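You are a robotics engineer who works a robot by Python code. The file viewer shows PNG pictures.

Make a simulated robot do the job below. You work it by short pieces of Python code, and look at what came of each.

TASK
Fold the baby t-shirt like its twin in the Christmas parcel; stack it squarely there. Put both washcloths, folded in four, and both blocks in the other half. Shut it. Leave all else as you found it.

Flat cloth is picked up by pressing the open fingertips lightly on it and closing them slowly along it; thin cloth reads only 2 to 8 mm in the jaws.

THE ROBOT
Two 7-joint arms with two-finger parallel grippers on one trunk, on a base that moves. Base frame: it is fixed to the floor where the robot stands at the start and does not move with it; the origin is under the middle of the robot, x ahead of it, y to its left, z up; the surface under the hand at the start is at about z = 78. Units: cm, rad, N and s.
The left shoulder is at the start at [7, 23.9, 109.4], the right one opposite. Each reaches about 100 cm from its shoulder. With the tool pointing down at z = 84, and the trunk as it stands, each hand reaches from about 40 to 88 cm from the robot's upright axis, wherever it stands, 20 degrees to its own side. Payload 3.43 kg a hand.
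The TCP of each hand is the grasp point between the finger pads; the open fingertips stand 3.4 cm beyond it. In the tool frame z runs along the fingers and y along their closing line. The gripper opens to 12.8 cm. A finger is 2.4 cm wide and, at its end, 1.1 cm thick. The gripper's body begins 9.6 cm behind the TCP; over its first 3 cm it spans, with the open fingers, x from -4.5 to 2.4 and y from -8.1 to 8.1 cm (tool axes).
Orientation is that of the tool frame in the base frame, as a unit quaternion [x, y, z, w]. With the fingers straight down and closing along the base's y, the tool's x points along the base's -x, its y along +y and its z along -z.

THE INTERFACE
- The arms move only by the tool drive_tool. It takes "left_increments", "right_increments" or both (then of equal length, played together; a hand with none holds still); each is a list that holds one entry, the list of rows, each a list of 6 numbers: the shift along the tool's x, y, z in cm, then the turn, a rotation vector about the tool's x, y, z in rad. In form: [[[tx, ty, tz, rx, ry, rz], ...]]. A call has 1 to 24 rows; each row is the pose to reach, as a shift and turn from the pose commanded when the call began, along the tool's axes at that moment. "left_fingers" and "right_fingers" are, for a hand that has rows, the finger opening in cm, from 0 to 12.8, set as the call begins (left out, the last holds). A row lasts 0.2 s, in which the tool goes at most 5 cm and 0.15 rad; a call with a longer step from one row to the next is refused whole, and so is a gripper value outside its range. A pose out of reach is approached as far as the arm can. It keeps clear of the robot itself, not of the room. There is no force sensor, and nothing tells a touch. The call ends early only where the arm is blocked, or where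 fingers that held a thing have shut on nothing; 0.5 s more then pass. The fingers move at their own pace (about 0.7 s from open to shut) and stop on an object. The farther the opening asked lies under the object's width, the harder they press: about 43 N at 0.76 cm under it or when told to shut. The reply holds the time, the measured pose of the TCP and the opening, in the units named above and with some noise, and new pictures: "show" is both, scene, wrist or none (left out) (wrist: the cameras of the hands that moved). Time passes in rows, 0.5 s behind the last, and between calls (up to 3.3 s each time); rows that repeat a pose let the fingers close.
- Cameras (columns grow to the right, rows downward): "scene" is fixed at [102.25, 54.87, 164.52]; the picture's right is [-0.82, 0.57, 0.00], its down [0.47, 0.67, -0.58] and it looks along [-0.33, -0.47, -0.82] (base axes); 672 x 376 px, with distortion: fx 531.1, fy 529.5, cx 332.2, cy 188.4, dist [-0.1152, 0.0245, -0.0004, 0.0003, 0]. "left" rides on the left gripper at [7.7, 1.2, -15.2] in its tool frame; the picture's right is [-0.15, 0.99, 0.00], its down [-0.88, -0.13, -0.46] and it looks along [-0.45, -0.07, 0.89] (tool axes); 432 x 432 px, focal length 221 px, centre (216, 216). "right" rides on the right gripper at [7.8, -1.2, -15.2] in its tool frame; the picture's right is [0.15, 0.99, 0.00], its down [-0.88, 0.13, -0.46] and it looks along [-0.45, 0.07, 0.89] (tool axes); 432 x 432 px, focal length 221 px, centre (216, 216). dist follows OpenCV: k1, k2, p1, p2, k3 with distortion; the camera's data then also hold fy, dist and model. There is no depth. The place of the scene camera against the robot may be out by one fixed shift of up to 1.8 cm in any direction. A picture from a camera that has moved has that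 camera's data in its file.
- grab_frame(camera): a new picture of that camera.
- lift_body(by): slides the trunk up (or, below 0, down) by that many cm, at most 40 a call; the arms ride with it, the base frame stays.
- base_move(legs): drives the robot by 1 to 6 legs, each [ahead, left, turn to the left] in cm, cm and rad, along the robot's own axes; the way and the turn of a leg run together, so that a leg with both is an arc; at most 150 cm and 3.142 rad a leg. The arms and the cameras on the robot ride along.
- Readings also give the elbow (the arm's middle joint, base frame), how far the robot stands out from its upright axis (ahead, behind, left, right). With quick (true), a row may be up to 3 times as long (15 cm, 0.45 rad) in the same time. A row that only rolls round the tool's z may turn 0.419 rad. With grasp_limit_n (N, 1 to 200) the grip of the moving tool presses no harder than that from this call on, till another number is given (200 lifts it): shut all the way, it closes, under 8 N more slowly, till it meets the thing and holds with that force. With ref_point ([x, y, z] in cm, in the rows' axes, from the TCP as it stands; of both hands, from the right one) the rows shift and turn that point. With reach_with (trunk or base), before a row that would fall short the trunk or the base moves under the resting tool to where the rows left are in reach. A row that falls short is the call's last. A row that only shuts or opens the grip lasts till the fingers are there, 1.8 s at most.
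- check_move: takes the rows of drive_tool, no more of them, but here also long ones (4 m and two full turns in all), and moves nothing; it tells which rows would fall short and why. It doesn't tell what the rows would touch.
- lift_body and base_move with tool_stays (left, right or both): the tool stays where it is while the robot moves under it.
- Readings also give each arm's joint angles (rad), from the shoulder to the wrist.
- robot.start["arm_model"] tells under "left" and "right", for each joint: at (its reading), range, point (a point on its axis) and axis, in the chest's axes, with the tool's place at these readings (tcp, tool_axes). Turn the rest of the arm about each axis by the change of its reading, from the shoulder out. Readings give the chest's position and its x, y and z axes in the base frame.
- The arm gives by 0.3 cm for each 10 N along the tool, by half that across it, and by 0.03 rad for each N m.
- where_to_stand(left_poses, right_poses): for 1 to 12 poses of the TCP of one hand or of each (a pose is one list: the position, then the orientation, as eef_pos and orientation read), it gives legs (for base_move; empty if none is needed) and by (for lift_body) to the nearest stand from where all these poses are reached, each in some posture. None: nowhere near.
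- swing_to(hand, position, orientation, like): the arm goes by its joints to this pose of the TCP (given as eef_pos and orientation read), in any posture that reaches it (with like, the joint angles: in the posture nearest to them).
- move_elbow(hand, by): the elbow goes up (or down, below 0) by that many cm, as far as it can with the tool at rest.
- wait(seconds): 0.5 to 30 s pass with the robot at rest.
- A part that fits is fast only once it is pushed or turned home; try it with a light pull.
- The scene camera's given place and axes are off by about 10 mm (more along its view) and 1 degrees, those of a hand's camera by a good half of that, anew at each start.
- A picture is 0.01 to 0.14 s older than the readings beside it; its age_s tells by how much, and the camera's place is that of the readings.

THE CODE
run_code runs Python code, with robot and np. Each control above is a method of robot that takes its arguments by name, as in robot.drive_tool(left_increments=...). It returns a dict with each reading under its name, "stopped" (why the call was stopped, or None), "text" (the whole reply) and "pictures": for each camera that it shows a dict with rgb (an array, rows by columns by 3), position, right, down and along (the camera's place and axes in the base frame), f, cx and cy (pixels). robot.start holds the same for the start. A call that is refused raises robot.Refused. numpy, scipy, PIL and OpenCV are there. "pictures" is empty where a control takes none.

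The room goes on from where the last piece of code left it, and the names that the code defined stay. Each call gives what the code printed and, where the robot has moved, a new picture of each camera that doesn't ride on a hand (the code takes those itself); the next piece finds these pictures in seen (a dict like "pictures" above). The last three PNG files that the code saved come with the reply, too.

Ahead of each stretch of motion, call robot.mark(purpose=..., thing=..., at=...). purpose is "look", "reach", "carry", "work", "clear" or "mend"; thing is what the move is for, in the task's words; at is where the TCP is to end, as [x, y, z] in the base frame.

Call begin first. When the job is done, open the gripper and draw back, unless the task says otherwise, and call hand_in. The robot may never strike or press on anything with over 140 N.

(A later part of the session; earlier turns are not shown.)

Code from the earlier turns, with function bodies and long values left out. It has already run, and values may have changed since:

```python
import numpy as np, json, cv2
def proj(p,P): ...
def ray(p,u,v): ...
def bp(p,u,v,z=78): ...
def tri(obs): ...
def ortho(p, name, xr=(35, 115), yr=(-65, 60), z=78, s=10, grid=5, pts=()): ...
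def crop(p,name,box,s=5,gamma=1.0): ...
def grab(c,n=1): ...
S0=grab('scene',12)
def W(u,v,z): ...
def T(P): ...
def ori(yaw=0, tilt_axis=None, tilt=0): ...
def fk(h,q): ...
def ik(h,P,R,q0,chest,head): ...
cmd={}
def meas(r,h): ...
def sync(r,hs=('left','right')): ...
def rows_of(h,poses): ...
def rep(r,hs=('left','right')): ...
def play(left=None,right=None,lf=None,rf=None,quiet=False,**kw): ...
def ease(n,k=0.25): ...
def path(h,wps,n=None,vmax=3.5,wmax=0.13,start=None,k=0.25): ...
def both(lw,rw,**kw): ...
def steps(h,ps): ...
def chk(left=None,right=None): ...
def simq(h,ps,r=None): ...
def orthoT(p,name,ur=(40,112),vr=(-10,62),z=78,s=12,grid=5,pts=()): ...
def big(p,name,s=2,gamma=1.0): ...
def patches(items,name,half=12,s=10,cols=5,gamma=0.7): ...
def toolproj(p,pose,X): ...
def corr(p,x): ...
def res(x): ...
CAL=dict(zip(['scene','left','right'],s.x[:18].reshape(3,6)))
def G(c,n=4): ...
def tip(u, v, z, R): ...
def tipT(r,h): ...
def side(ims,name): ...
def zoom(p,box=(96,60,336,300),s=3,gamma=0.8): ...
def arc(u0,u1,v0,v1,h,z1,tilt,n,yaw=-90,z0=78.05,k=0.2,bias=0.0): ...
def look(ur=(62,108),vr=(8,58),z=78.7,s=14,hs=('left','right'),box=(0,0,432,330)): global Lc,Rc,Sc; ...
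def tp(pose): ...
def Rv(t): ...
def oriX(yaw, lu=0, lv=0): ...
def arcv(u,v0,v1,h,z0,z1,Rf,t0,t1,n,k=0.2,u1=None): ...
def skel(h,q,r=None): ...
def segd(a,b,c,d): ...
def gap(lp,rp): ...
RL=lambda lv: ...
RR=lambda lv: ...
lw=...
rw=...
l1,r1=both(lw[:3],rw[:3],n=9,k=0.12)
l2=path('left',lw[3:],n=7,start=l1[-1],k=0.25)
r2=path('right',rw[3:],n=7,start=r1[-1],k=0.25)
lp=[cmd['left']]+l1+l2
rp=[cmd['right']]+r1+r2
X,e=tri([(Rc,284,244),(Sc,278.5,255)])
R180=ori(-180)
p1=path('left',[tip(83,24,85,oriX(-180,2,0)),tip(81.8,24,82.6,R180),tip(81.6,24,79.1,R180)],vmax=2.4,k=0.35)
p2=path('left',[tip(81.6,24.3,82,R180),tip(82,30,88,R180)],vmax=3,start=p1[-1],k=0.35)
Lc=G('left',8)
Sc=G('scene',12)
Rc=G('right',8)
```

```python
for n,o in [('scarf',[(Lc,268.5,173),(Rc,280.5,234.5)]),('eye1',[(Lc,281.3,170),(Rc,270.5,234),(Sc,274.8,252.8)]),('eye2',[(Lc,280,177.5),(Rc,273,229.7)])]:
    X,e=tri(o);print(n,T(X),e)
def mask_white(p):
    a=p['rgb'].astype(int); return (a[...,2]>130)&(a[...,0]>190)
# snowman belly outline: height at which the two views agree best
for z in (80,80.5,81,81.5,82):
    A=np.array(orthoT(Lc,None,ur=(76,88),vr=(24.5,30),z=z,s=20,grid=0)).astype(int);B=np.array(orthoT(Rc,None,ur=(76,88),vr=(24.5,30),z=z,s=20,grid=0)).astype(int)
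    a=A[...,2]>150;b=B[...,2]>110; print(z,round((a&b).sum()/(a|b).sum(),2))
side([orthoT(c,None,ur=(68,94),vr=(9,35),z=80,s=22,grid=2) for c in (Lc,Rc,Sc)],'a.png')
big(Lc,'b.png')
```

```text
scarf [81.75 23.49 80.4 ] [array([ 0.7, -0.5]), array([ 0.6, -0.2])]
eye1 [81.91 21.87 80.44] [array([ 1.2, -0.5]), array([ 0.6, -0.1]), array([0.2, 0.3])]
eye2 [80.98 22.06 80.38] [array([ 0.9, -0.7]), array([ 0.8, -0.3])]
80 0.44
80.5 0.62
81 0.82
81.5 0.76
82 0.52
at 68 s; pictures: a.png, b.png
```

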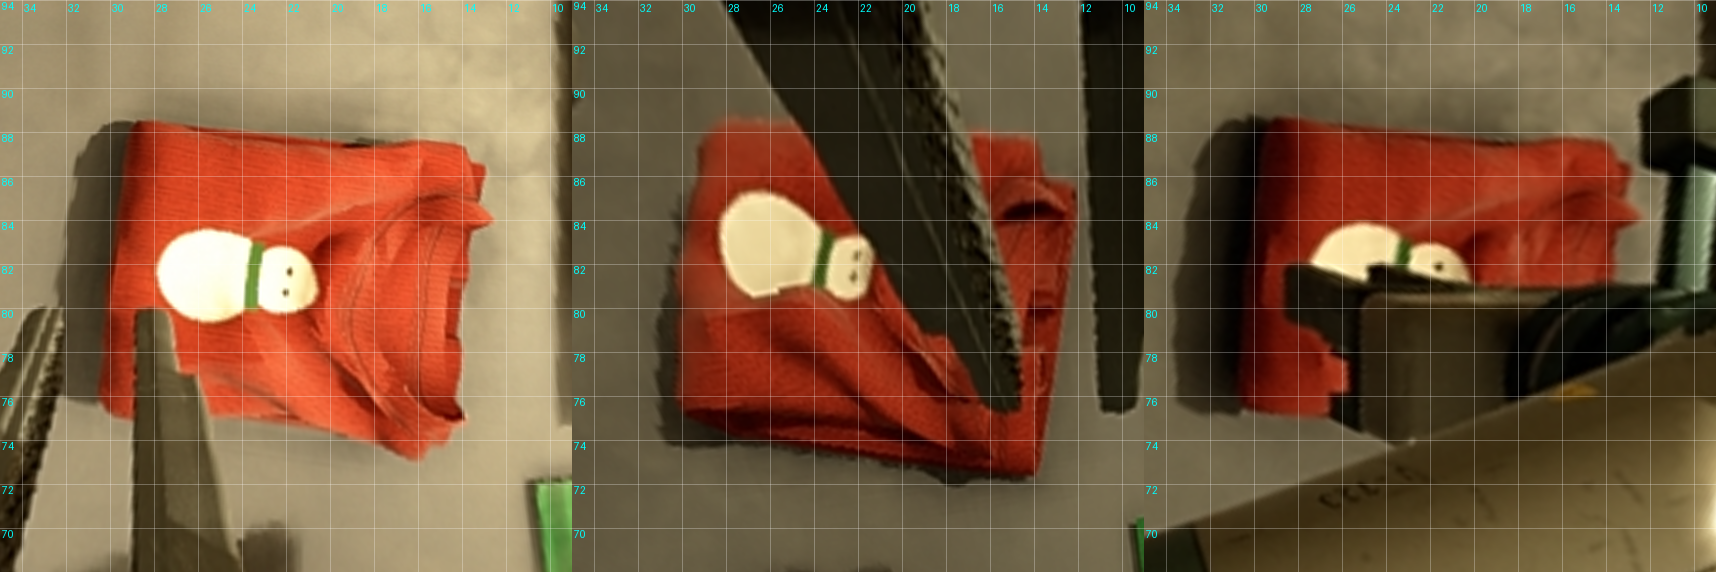

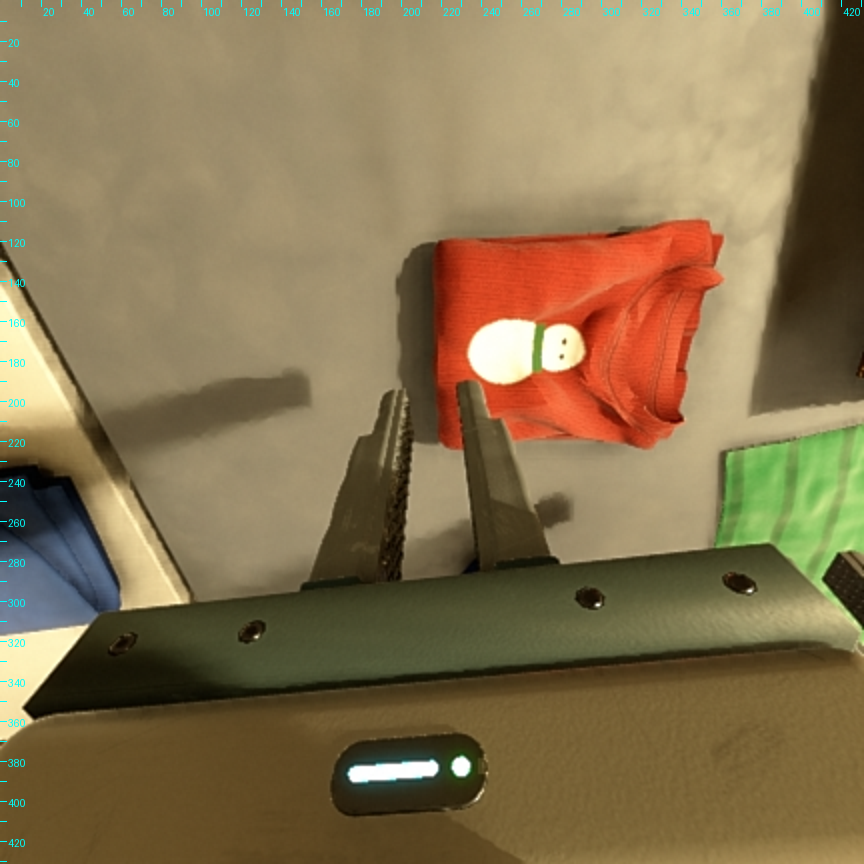

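```python
def onplane(p,u,v,axis,val):
    o,d=ray(p,u,v);o=T(o);d=T(d);return o+d*(val-o[axis])/d[axis]
S0c=corr(S0,CAL['scene'])
for n,q in [('FL',(258.1,138.1)),('BL',(127.5,187.5)),('BR',(80,43)),('FR',(185.5,11))]: print(n,T(bp(S0c,*q,87)))
print('BLbot',T(bp(S0c,141,214.5,78)))
for z in (84,85,86): print('div',z,T(bp(S0c,216.5,79.5,z)),T(bp(S0c,106,117.5,z)))
print('div bottom',T(bp(S0c,219.5,98,78.2)))
for val in (0.8,0.3): print('lid top left',onplane(S0c,40,92,1,val))
for val in (0.3,-0.5,-1.2): print('flap root',onplane(S0c,45,93,1,val),'flap tip',onplane(S0c,56.5,87.5,1,val))
zoom(S0,(10,40,100,130),10,0.7).save('a.png')
```

```text
FL [75.7  1.  87. ]
BL [101.42   1.07  87.  ]
BR [101.29 -44.86  87.  ]
FR [ 75.79 -44.6   87.  ]
BLbot [101.49   1.06  78.  ]
div 84 [ 76.58 -21.5   84.  ] [101.25 -21.5   84.  ]
div 85 [ 76.8 -20.4  85. ] [101.16 -20.4   85.  ]
div 86 [ 77.03 -19.3   86.  ] [101.08 -19.3   86.  ]
div bottom [ 76.75 -21.72  78.2 ]
lid top left [106.36   0.8  112.96]
lid top left [106.45   0.3  112.57]
flap root [105.91   0.3  112.12] flap tip [104.12   0.3  112.38]
flap root [106.04  -0.5  111.49] flap tip [104.24  -0.5  111.76]
flap root [106.16  -1.2  110.94] flap tip [104.34  -1.2  111.21]
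at 68 s; pictures: a.png
```

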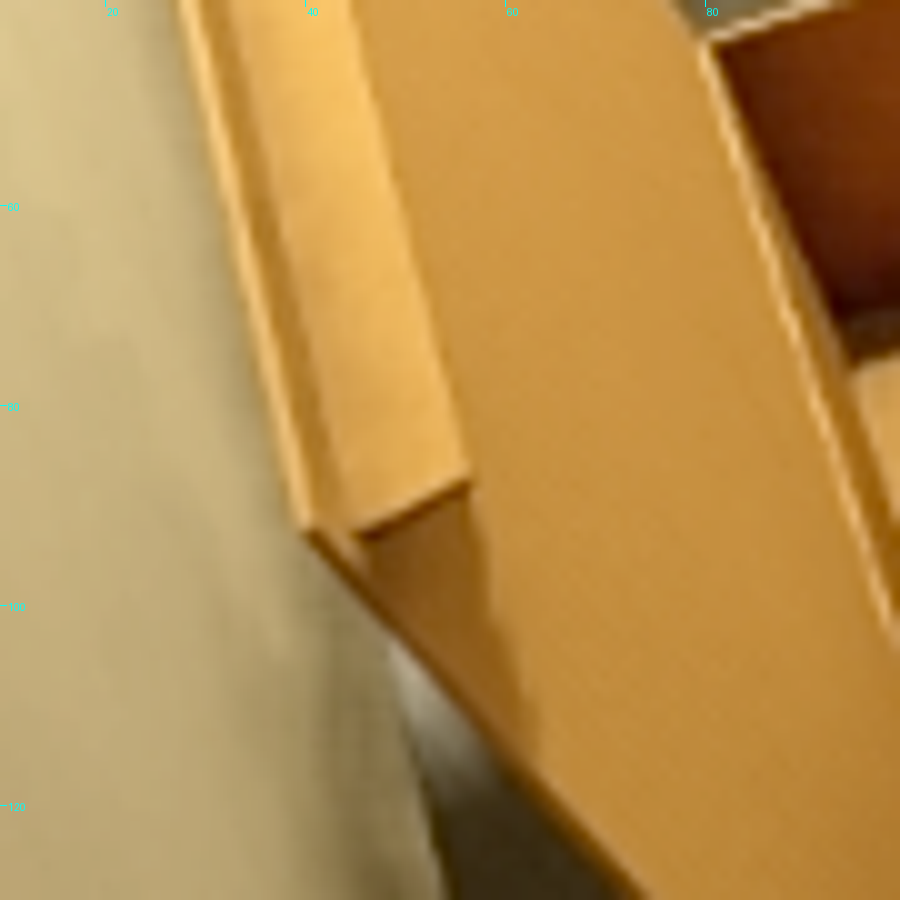

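```python
def oriL(yaw,lean_dir,lean):
    # top of the hand leans by 'lean' deg toward the horizontal table-frame direction lean_dir
    d=np.array([lean_dir[0],lean_dir[1],0.]);d/=np.linalg.norm(d)
    return ori(yaw,np.cross([0,0,1],d),lean)
nd=np.array([-0.117,-0.993]); E=np.array([81.9,29.8]); YAW=-186.7
Rg=oriL(YAW,-nd,7)
c0=E+nd*(3.3-4.6/2)
lw=[tip(78,44,93,ori(-150)),tip(66,49,95,ori(-90))]
rw=[tip(73,13.5,90.5,ori(-50)),tip(77,19,90,ori(-120)),tip(c0[0]-0.5,c0[1]-1.5,87,oriL(-175,-nd,5)),tip(*c0,83.5,Rg)]
lp=path('left',lw,n=13,k=0.25); rp=path('right',rw,n=20,wmax=0.2,k=0.2); lp=lp+lp[-1:]*7
print(steps('left',lp),steps('right',rp),gap(lp,rp).min(0)); print(simq('right',rp)[-1],simq('left',lp)[-1])
print(min(np.linalg.norm(a[0]-b[0]) for a,b in zip(lp,rp)))
robot.mark(purpose='reach',thing='baby t-shirt',at=[float(x) for x in rp[-1][0]])
r=play(lp,rp,lf=3.6,rf=4.6,quick=True)
look(ur=(68,94),vr=(9,38),z=79.7,s=25,hs=('right',))
```

```text
(20, np.float64(4.574689434797897), 0.16605175063948385) (20, np.float64(2.374455016815965), 0.20587560138198677) [24.   23.72 23.4  22.71]
[ 1.91 -0.05 -2.08  1.35 -1.12  1.29  1.34  0.  ] [ 2.03  0.97 -1.75  2.22  1.9  -1.58 -0.34  0.  ]
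22.001883594871202
left T [65.89 48.93 98.41] err [-0.11 -0.07  0.01] rot [0.003, -0.003, -0.005] grip 3.64 q [ 2.04  0.97 -1.75  2.24  1.9  -1.58 -0.32]
right T [81.79 29.2  86.96] err [-0.04 -0.02  0.09] rot [0.001, -0.003, 0.0] grip 4.58 q [ 1.91 -0.04 -2.06  1.37 -1.14  1.29  1.36]
t 73.5 stopped None chest z 109.28
at 73 s; pictures: scene, a.png, b.png, c.png
```

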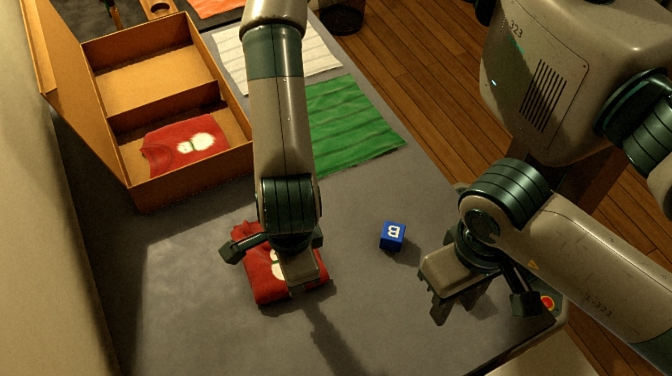

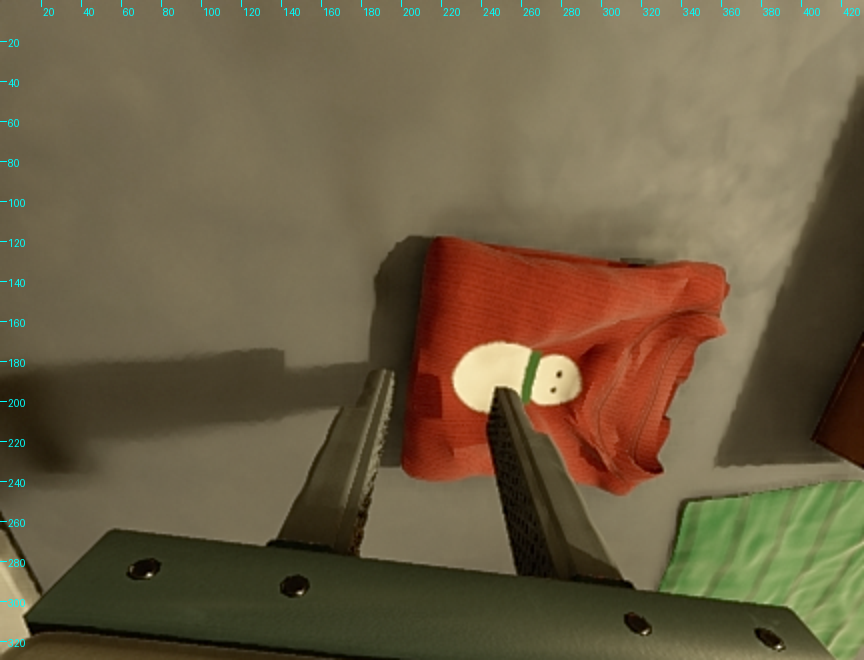

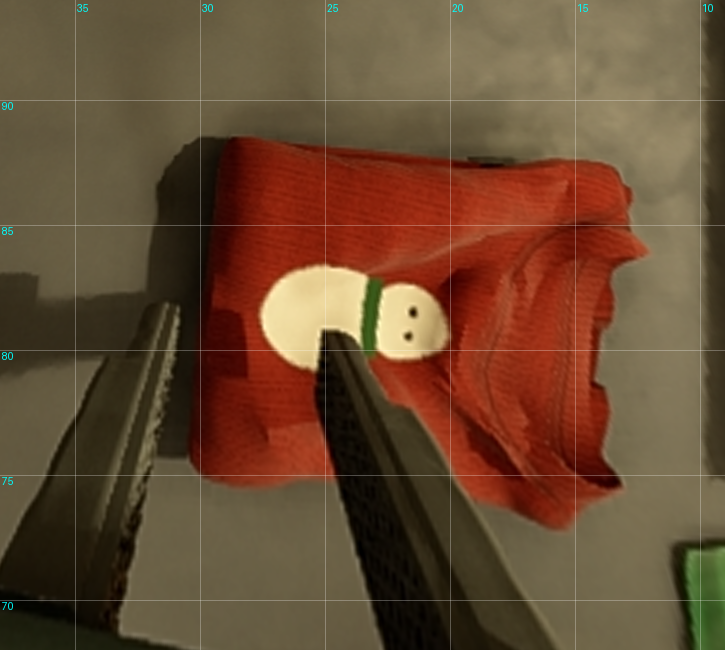

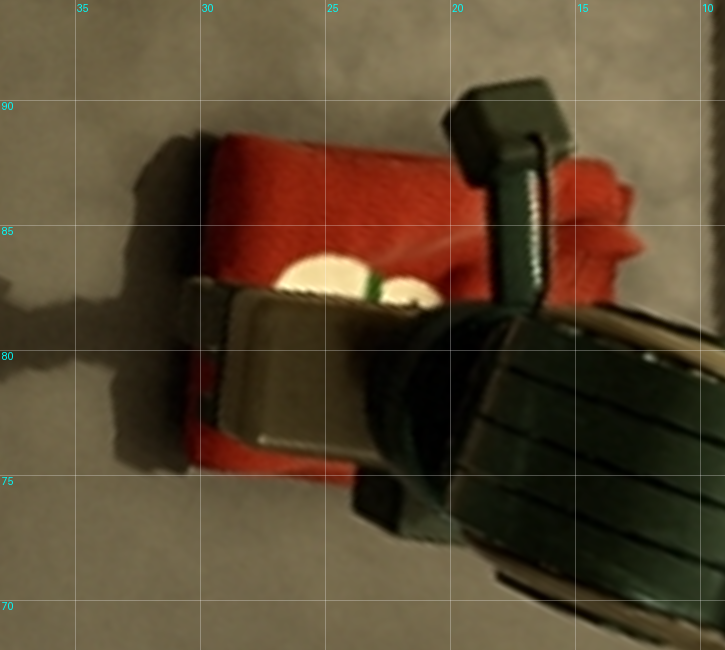

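```python
c0=c0+np.array([0,0.1])
r=play(right=path('right',[tip(*c0,78.45,Rg)],n=5,k=0.4))
Ra=G('right');Sa=G('scene')
side([zoom(Ra,(120,80,400,300),3),zoom(Sa,(220,200,345,320),5,0.55)],'a.png')
```

```text
right T [81.82 29.29 82.06] err [-0.01 -0.03  0.24] rot [-0.001, -0.003, 0.0] grip 4.59 q [ 1.84 -0.06 -2.1   1.36 -1.19  1.24  1.38]
t 74.8 stopped None chest z 109.29
at 75 s; pictures: scene, a.png
```

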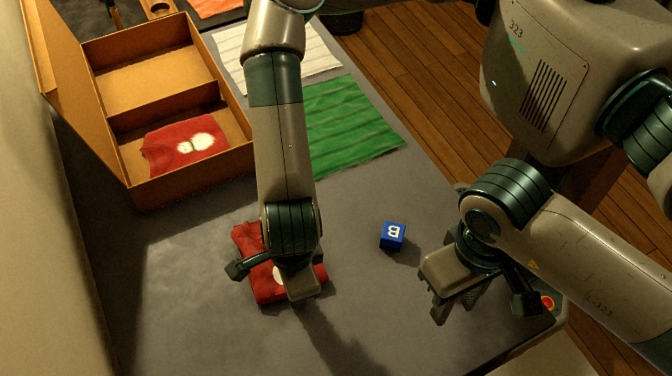

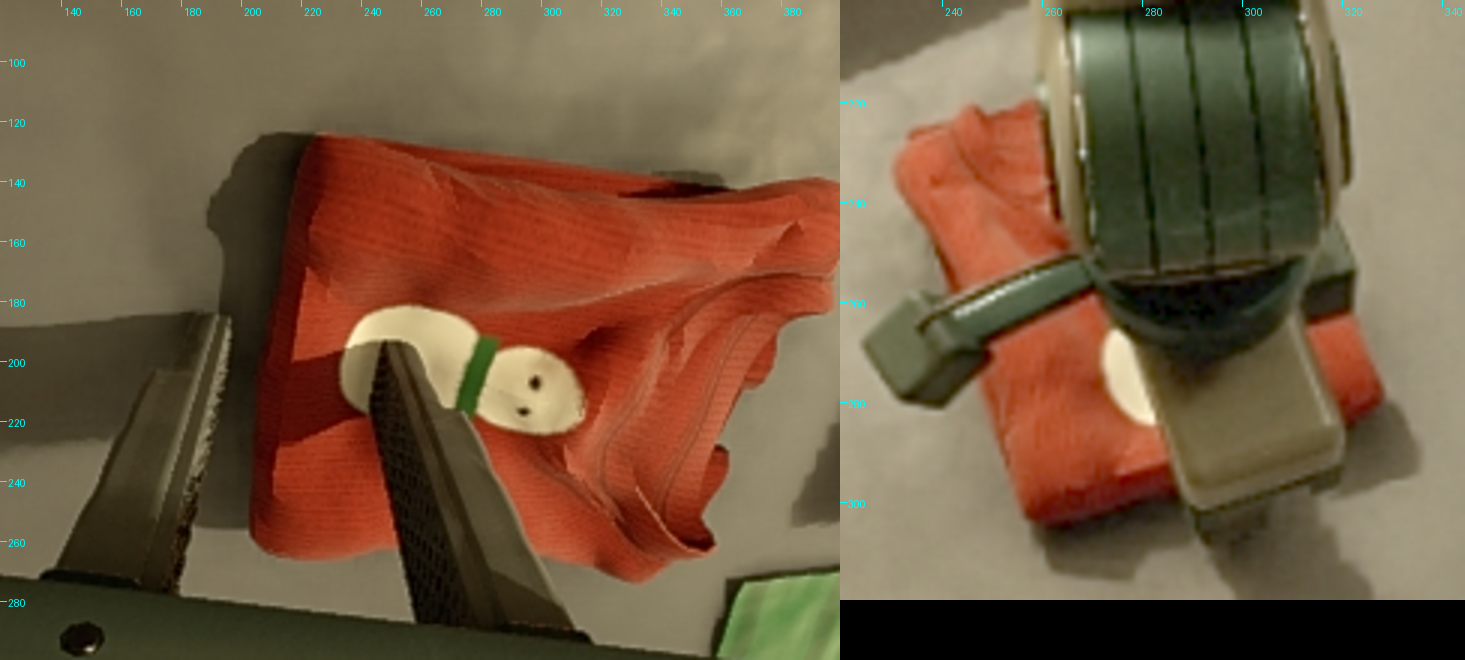

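```python
c1=c0+nd*1.8; Rg2=oriL(YAW,-nd,12)
robot.mark(purpose='reach',thing='baby t-shirt',at=[float(x) for x in tip(*c1,78.65,Rg2)[0]])
rp=path('right',[tip(*c1,78.66,Rg2)],n=8,k=0.1)
r=play(right=rp+rp[-1:]*2,rf=0,grasp_limit_n=7)
Ra=G('right');Sa=G('scene')
side([zoom(Ra,(120,80,400,300),3),zoom(Sa,(220,200,345,320),5,0.55)],'a.png')
```

```text
right T [81.62 27.86 82.14] err [-0.03  0.03  0.15] rot [-0.001, -0.001, -0.001] grip 1.17 q [ 1.85 -0.08 -2.12  1.35 -1.18  1.31  1.37]
t 77.3 stopped None chest z 109.28
at 78 s; pictures: scene, a.png
```

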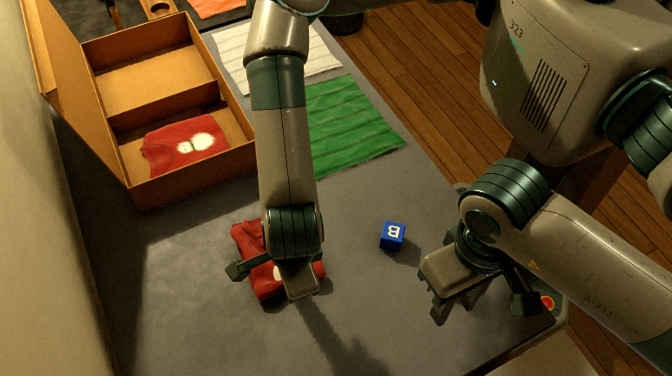

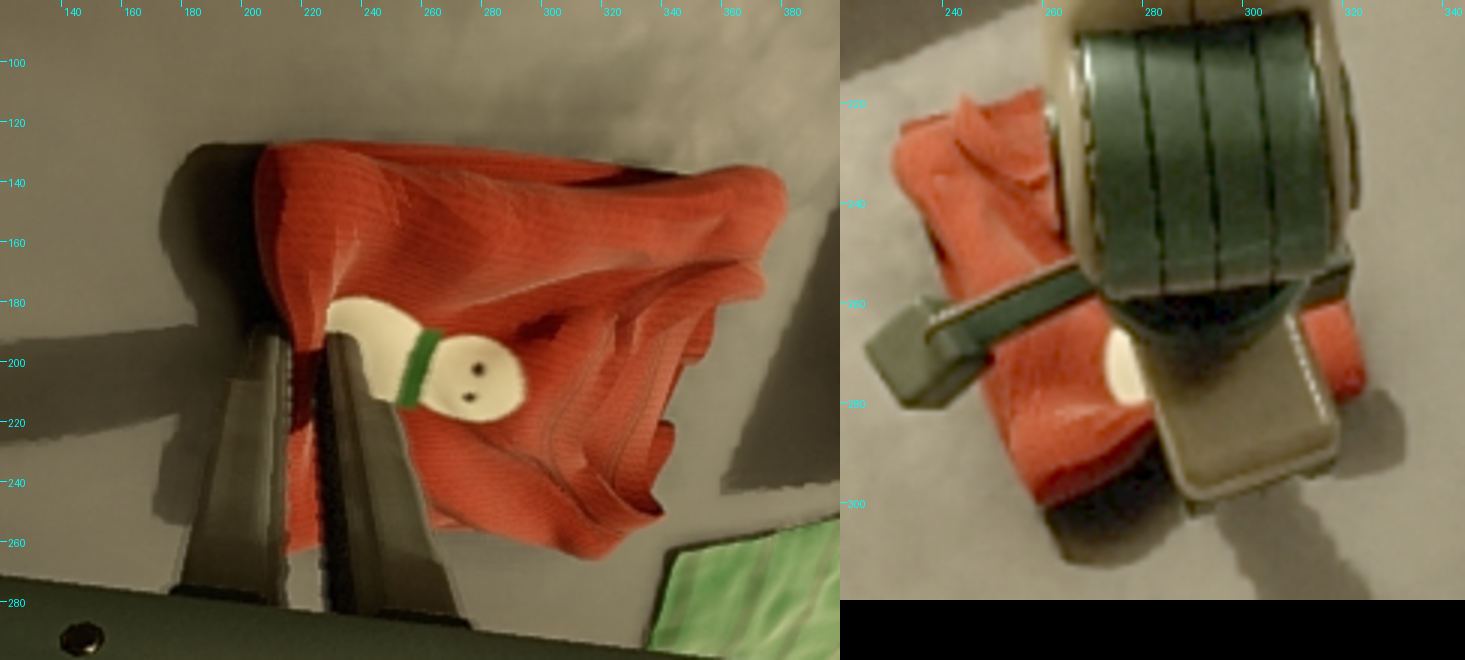

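```python
def Rb(lean): return oriL(-90,(-1,0),lean)
robot.mark(purpose='carry',thing='baby t-shirt',at=[float(x) for x in W(81.5,-9.9,85)])
a=c1+nd*4;b=c1+nd*10;c=c1+nd*13
rw=[tip(*a,86,oriL(YAW,-nd,12)),tip(*b,94,oriL(YAW+12,-nd,10)),tip(*c,101,oriL(YAW+30,-nd,8)),tip(83,7,104.5,oriL(-135,(-0.7,0.7),8)),tip(88,-4,104.5,oriL(-105,(-1,0.3),12)),tip(92,-9.9,103,Rb(15))]
rp=[cmd['right']]+path('right',rw,n=23,vmax=3,wmax=0.13,k=0.2)
chk(right=rp)
r=play(right=rp,rf=0,grasp_limit_n=25)
Ra=G('right');Sa=G('scene',8);La=G('left')
side([zoom(Ra,(0,0,432,330),2),zoom(La,(0,0,432,330),2)],'a.png'); zoom(Sa,(60,0,300,220),4,0.65).save('b.png')
```

```text
right (24, np.float64(3.2299937483603482), 0.12873167913369032)
every row is in reach
right T [ 91.02  -9.97 106.32] err [-0.1  -0.07  0.04] rot [-0.003, -0.003, -0.002] grip 0.52 q [ 2.06  0.76 -1.82  1.49 -1.4   1.49 -0.87]
t 84.1 stopped None chest z 109.19
at 85 s; pictures: scene, a.png, b.png
```

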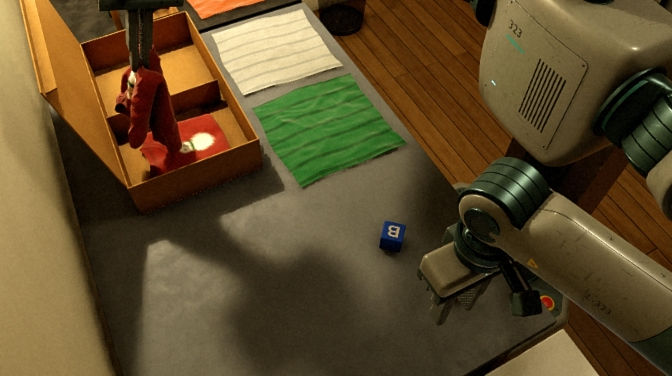

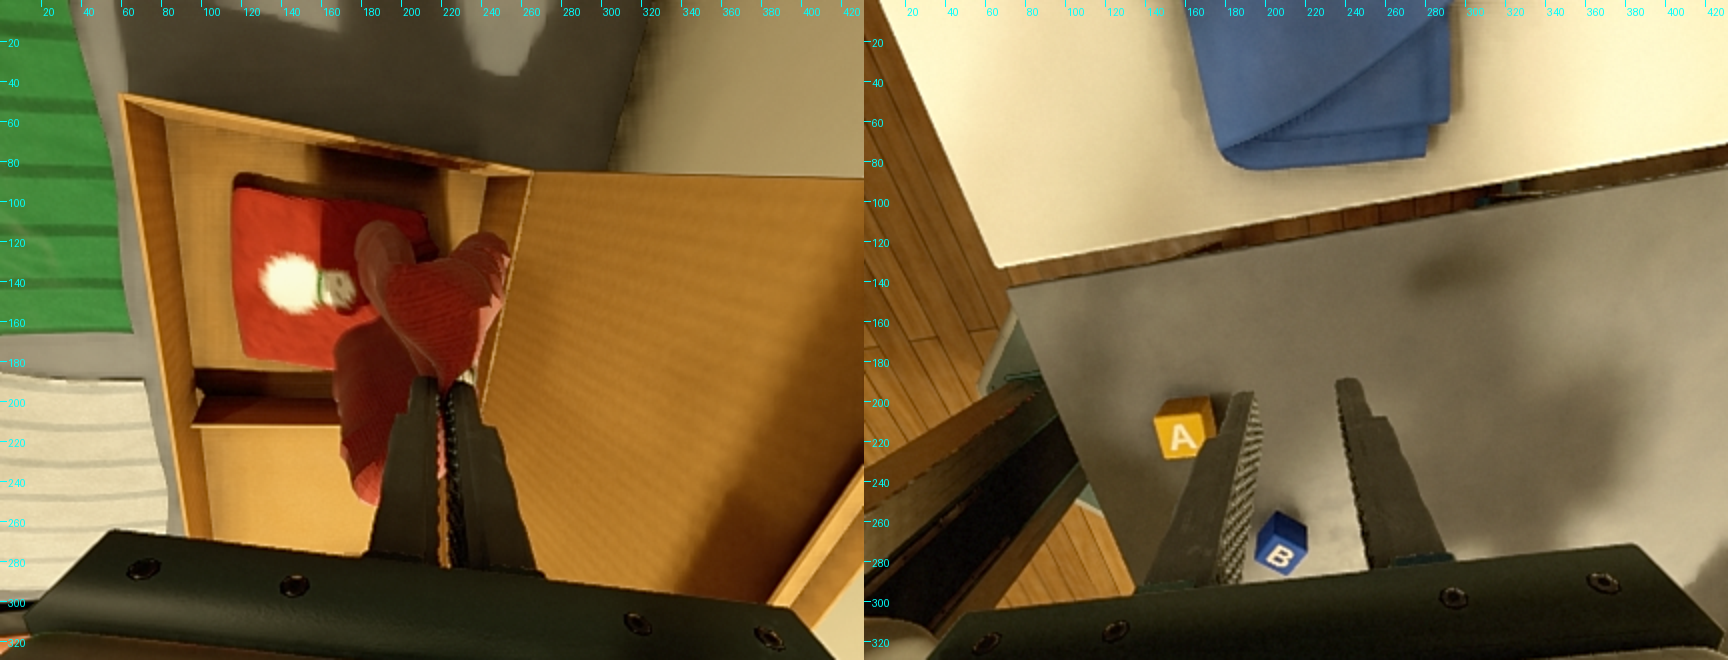

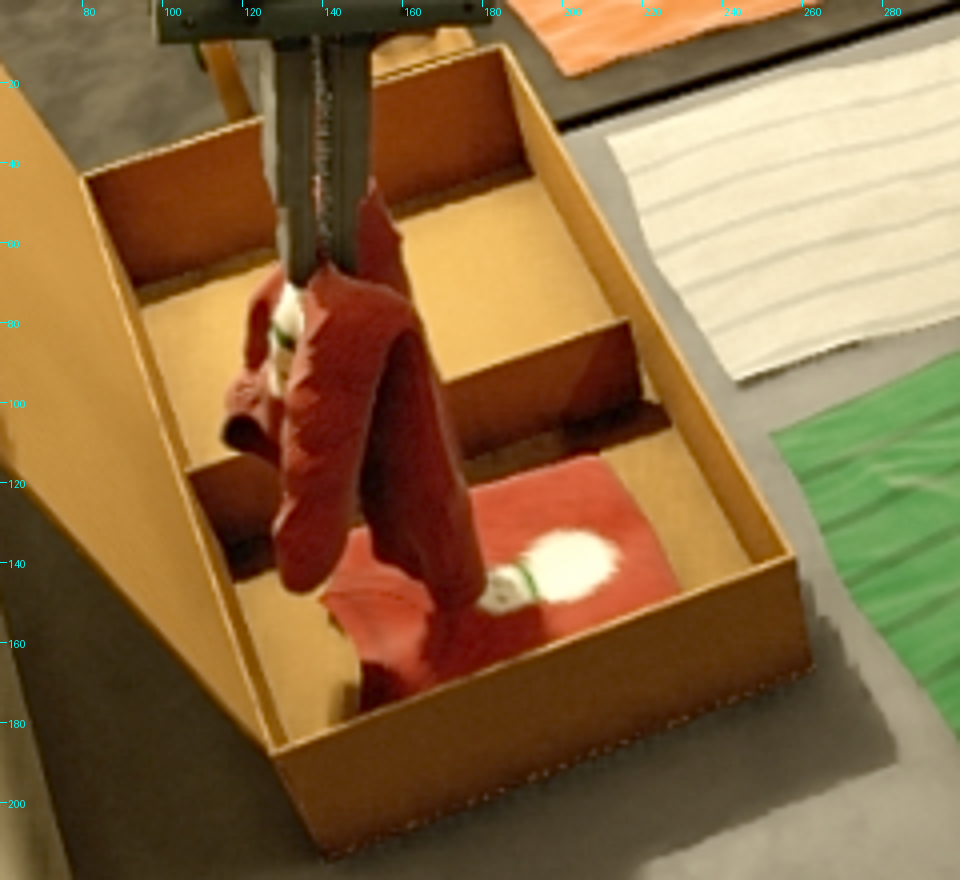

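```python
Ra=G('right',10)
side([zoom(Ra,(100,70,280,270),5,0.55),orthoT(Ra,None,ur=(72,104),vr=(-26,4),z=80,s=25,grid=2)],'a.png')
for n,o in [('hem corner',[(Ra,190,110),(Sa,177,151)]),('hem corner b',[(Ra,178,120),(Sa,181,144)]),('shoulder',[(Ra,245,116),(Sa,135,147)]),('scarf twin',[(Ra,159.5,141.5),(S0c,191.6,144.5)])]:
    X,e=tri(o);print(n,T(X),e)
```

```text
hem corner [90.79 -3.42 86.64] [array([-0.9, -0.4]), array([-0.7,  0. ])]
hem corner b [89.39 -5.   86.31] [array([0.1, 0. ]), array([ 0.1, -0. ])]
shoulder [97.38 -3.01 91.85] [array([0.7, 0.4]), array([0.6, 0.1])]
scarf twin [87.07 -9.34 80.34] [array([-0., -0.]), array([ 0., -0.])]
at 85 s; pictures: a.png
```

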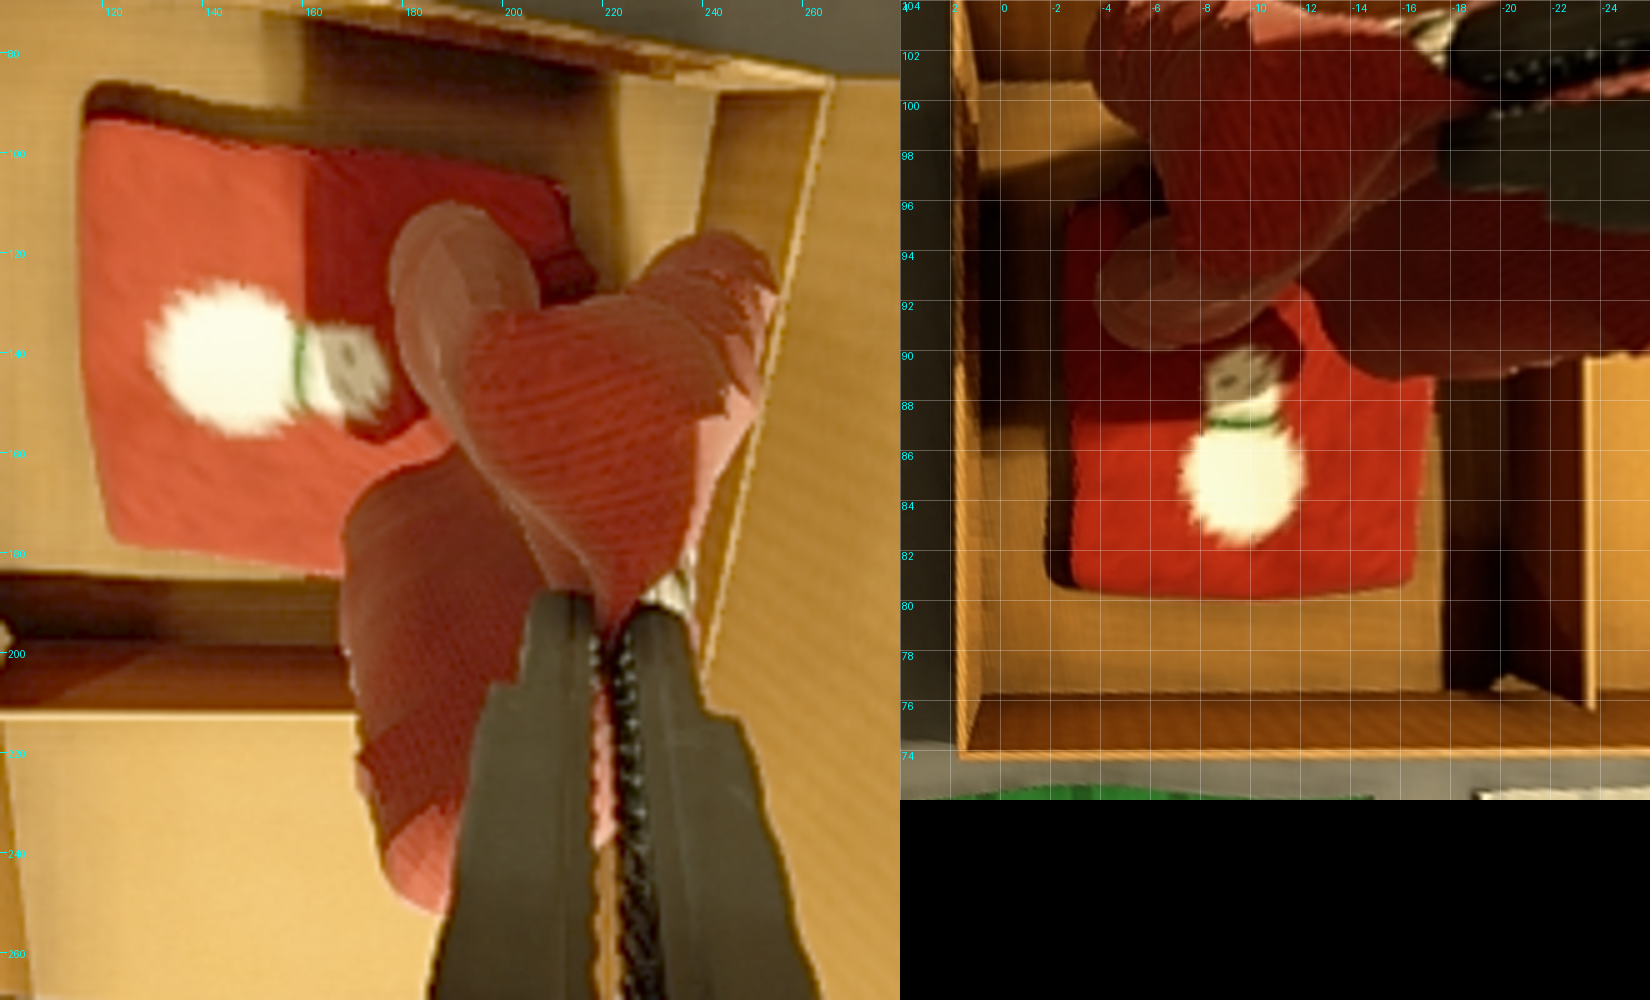

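```python
rp=path('right',[tip(95,-9.85,101.5,Rb(21)),tip(96.8,-9.85,98.2,Rb(25))],n=6,k=0.35)
r=play(right=rp)
Ra=G('right',8);Sa=G('scene',8)
side([zoom(Ra,(100,70,280,270),5,0.55),zoom(Sa,(80,50,240,220),6,0.55)],'a.png')
```

```text
right T [ 95.21  -9.91 101.34] err [-0.16 -0.06  0.06] rot [0.005, -0.002, 0.004] grip 0.52 q [ 1.98  0.79 -1.86  1.55 -1.58  1.26 -0.81]
t 86.7 stopped None chest z 109.21
at 87 s; pictures: scene, a.png
```

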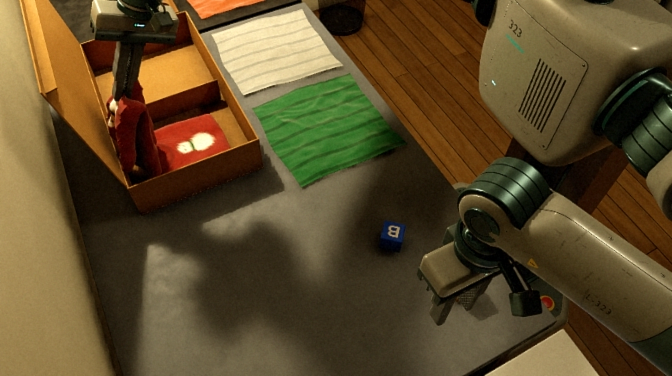

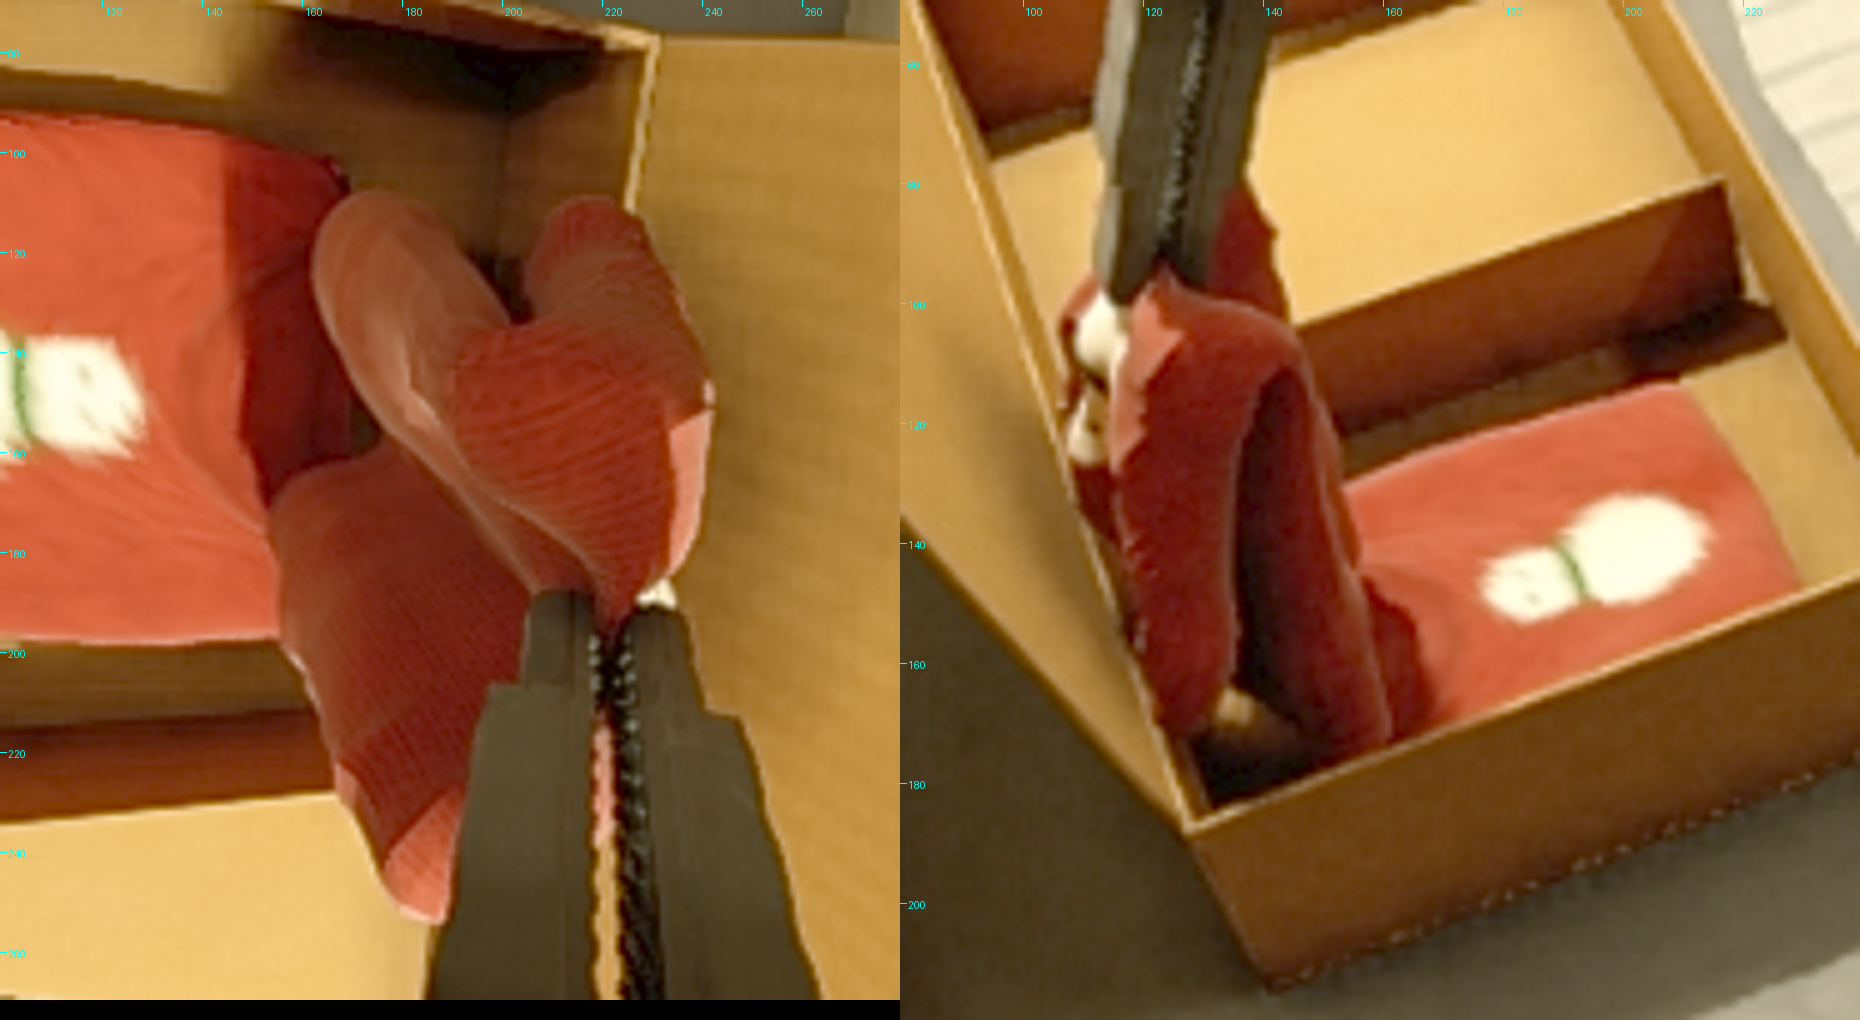

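```python
for q in [(176,107),(162,122),(155,170),(190,125)]:
    print(q,[T(bp(Ra,*q,z)) for z in (81,82,83)])
print([onplane(Sa,161,172,1,v) for v in (-3.5,-5)],[onplane(Sa,148,175,1,v) for v in (-3.5,-5)])
```

```text
(176, 107) [array([96.73, -3.18, 81.  ]), array([96.45, -3.14, 82.  ]), array([96.17, -3.11, 83.  ])]
(162, 122) [array([94.83, -5.36, 81.  ]), array([94.61, -5.26, 82.  ]), array([94.39, -5.16, 83.  ])]
(155, 170) [array([ 94.02, -12.4 ,  81.  ]), array([ 93.82, -12.09,  82.  ]), array([ 93.62, -11.78,  83.  ])]
(190, 125) [array([99.03, -5.33, 81.  ]), array([98.69, -5.23, 82.  ]), array([98.34, -5.14, 83.  ])]
[array([94.89, -3.5 , 82.4 ]), array([94.9 , -5.  , 80.65])] [array([97.38, -3.5 , 82.93]), array([97.44, -5.  , 81.19])]
at 87 s; pictures: none, as the robot has not moved
```

```python
pts=[(97.7,96.9,25),(94.5,95.7,27),(90.3,93.6,29),(86.7,90.9,30),(84.2,87.3,29),(83.2,84.4,26),(83.1,82.6,25)]
rp=path('right',[tip(u,-9.85,z,Rb(t)) for u,z,t in pts],n=17,k=0.15)
print(steps('right',rp))
r=play(right=rp)
Ra=G('right',8);Sa=G('scene',8)
side([zoom(Ra,(100,70,360,290),4,0.55),zoom(Sa,(110,70,270,220),6,0.55)],'a.png')
side([orthoT(c,None,ur=(72,104),vr=(-24,4),z=81,s=25,grid=2) for c in (Ra,Sa)],'b.png')
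```

```text
(17, np.float64(1.9815645023306494), 0.02899813369379547)
right T [81.62 -9.91 85.73] err [-0.05 -0.06  0.05] rot [0.006, -0.002, -0.004] grip 0.52 q [ 1.83  1.02 -1.97  2.09 -1.95  1.15 -0.4 ]
t 91.1 stopped None chest z 109.28
at 91 s; pictures: scene, a.png, b.png
```

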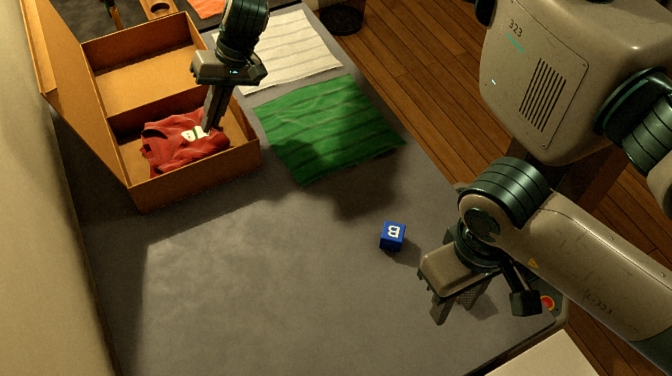

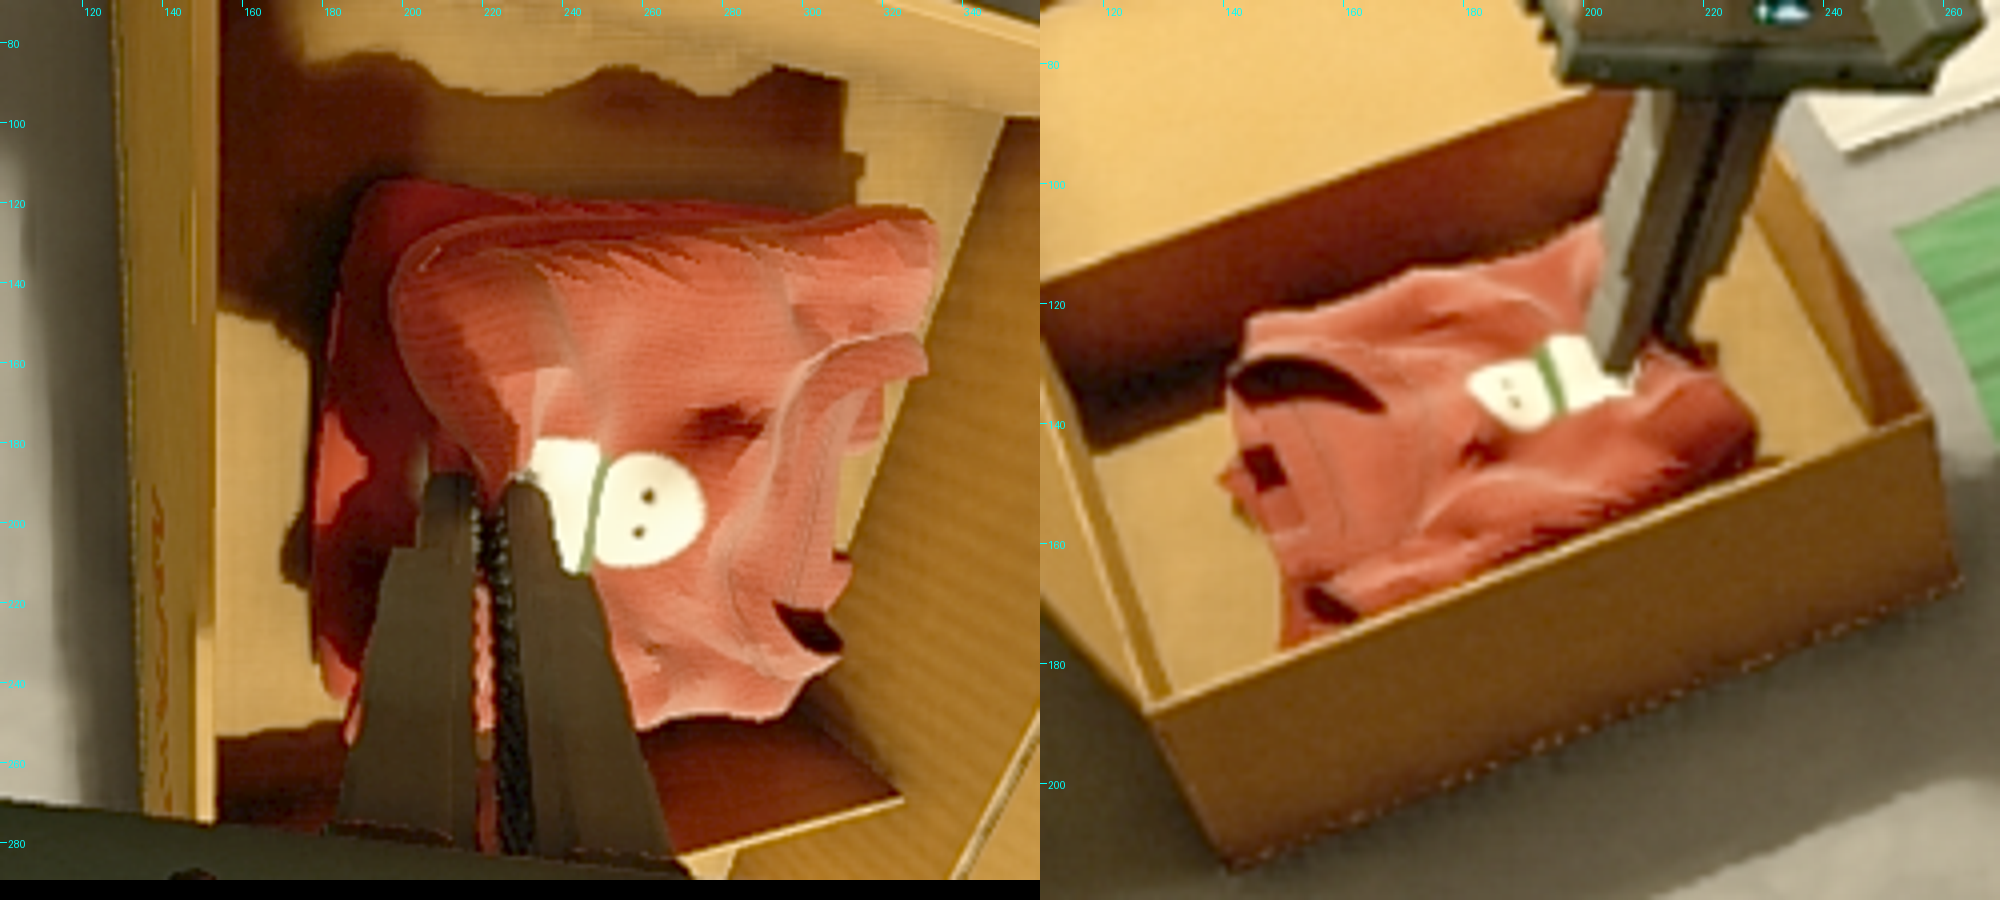

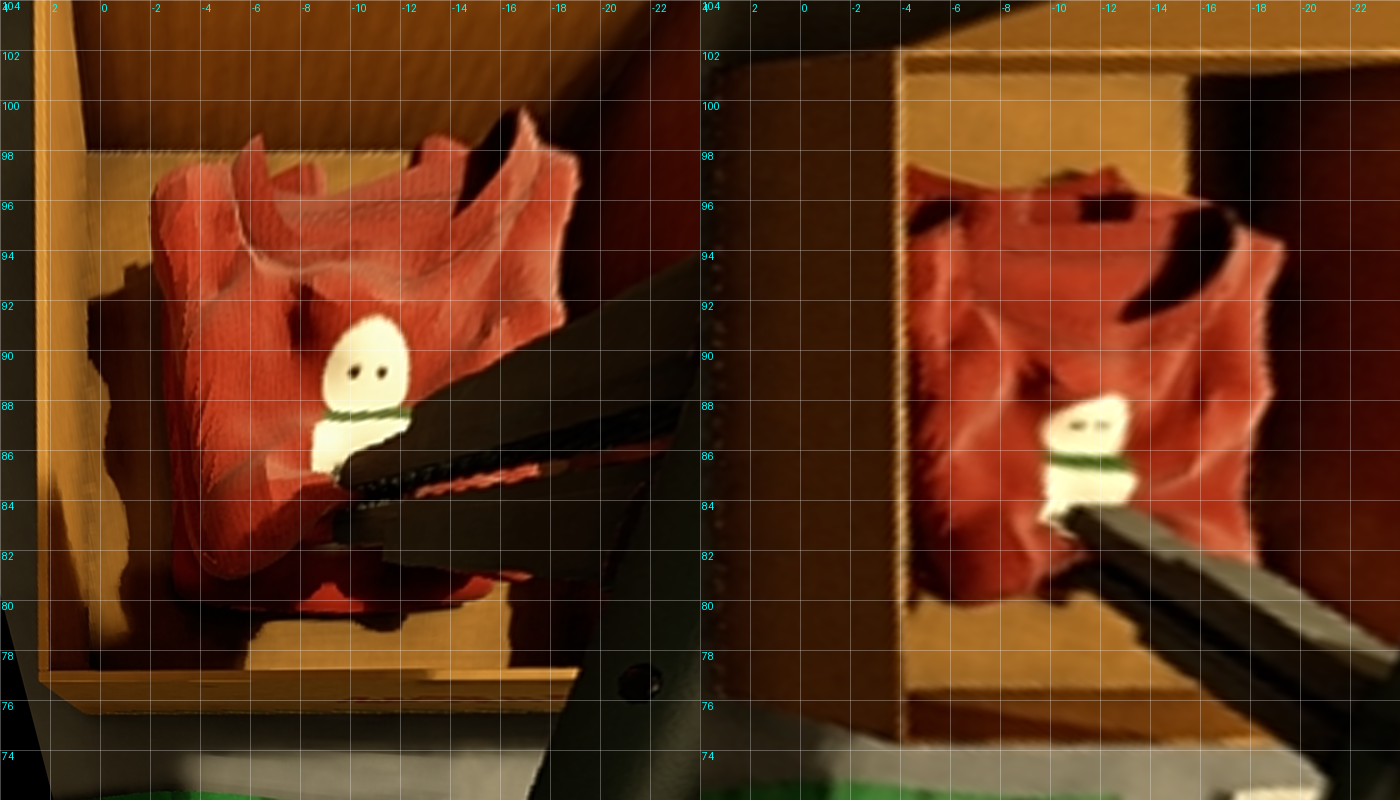

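```python
X,e=tri([(Ra,248,197),(Sa,195,133)]);print('scarf',T(X),e)
robot.mark(purpose='clear',thing='baby t-shirt',at=[float(x) for x in W(80,-9,98)])
rp=[cmd['right']]+path('right',[tip(82.0,-9.85,83.6,Rb(17)),tip(81.0,-9.85,87,Rb(8)),tip(82,-9,95,Rb(0))],n=8,k=0.3)
print(steps('right',rp))
r=play(right=rp,rf=3.0)
Ra=G('right',8);Sa=G('scene',8)
side([zoom(Ra,(150,70,380,290),4,0.55),zoom(Sa,(110,70,270,220),6,0.55)],'a.png')
side([orthoT(c,None,ur=(72,104),vr=(-24,4),z=82,s=25,grid=2) for c in (Ra,Sa)],'b.png')
```

```text
scarf [85.74 -9.44 83.19] [array([-0.2, -0.3]), array([-0.1, -0.2])]
(9, np.float64(2.816940655321771), 0.10520030330622158)
right T [81.89 -9.02 98.46] err [-0.11 -0.02  0.06] rot [0.003, 0.0, 0.002] grip 3.02 q [ 2.02  0.83 -1.9   1.7  -1.27  1.55 -0.77]
t 98.3 stopped None chest z 109.25
at 98 s; pictures: scene, a.png, b.png
```

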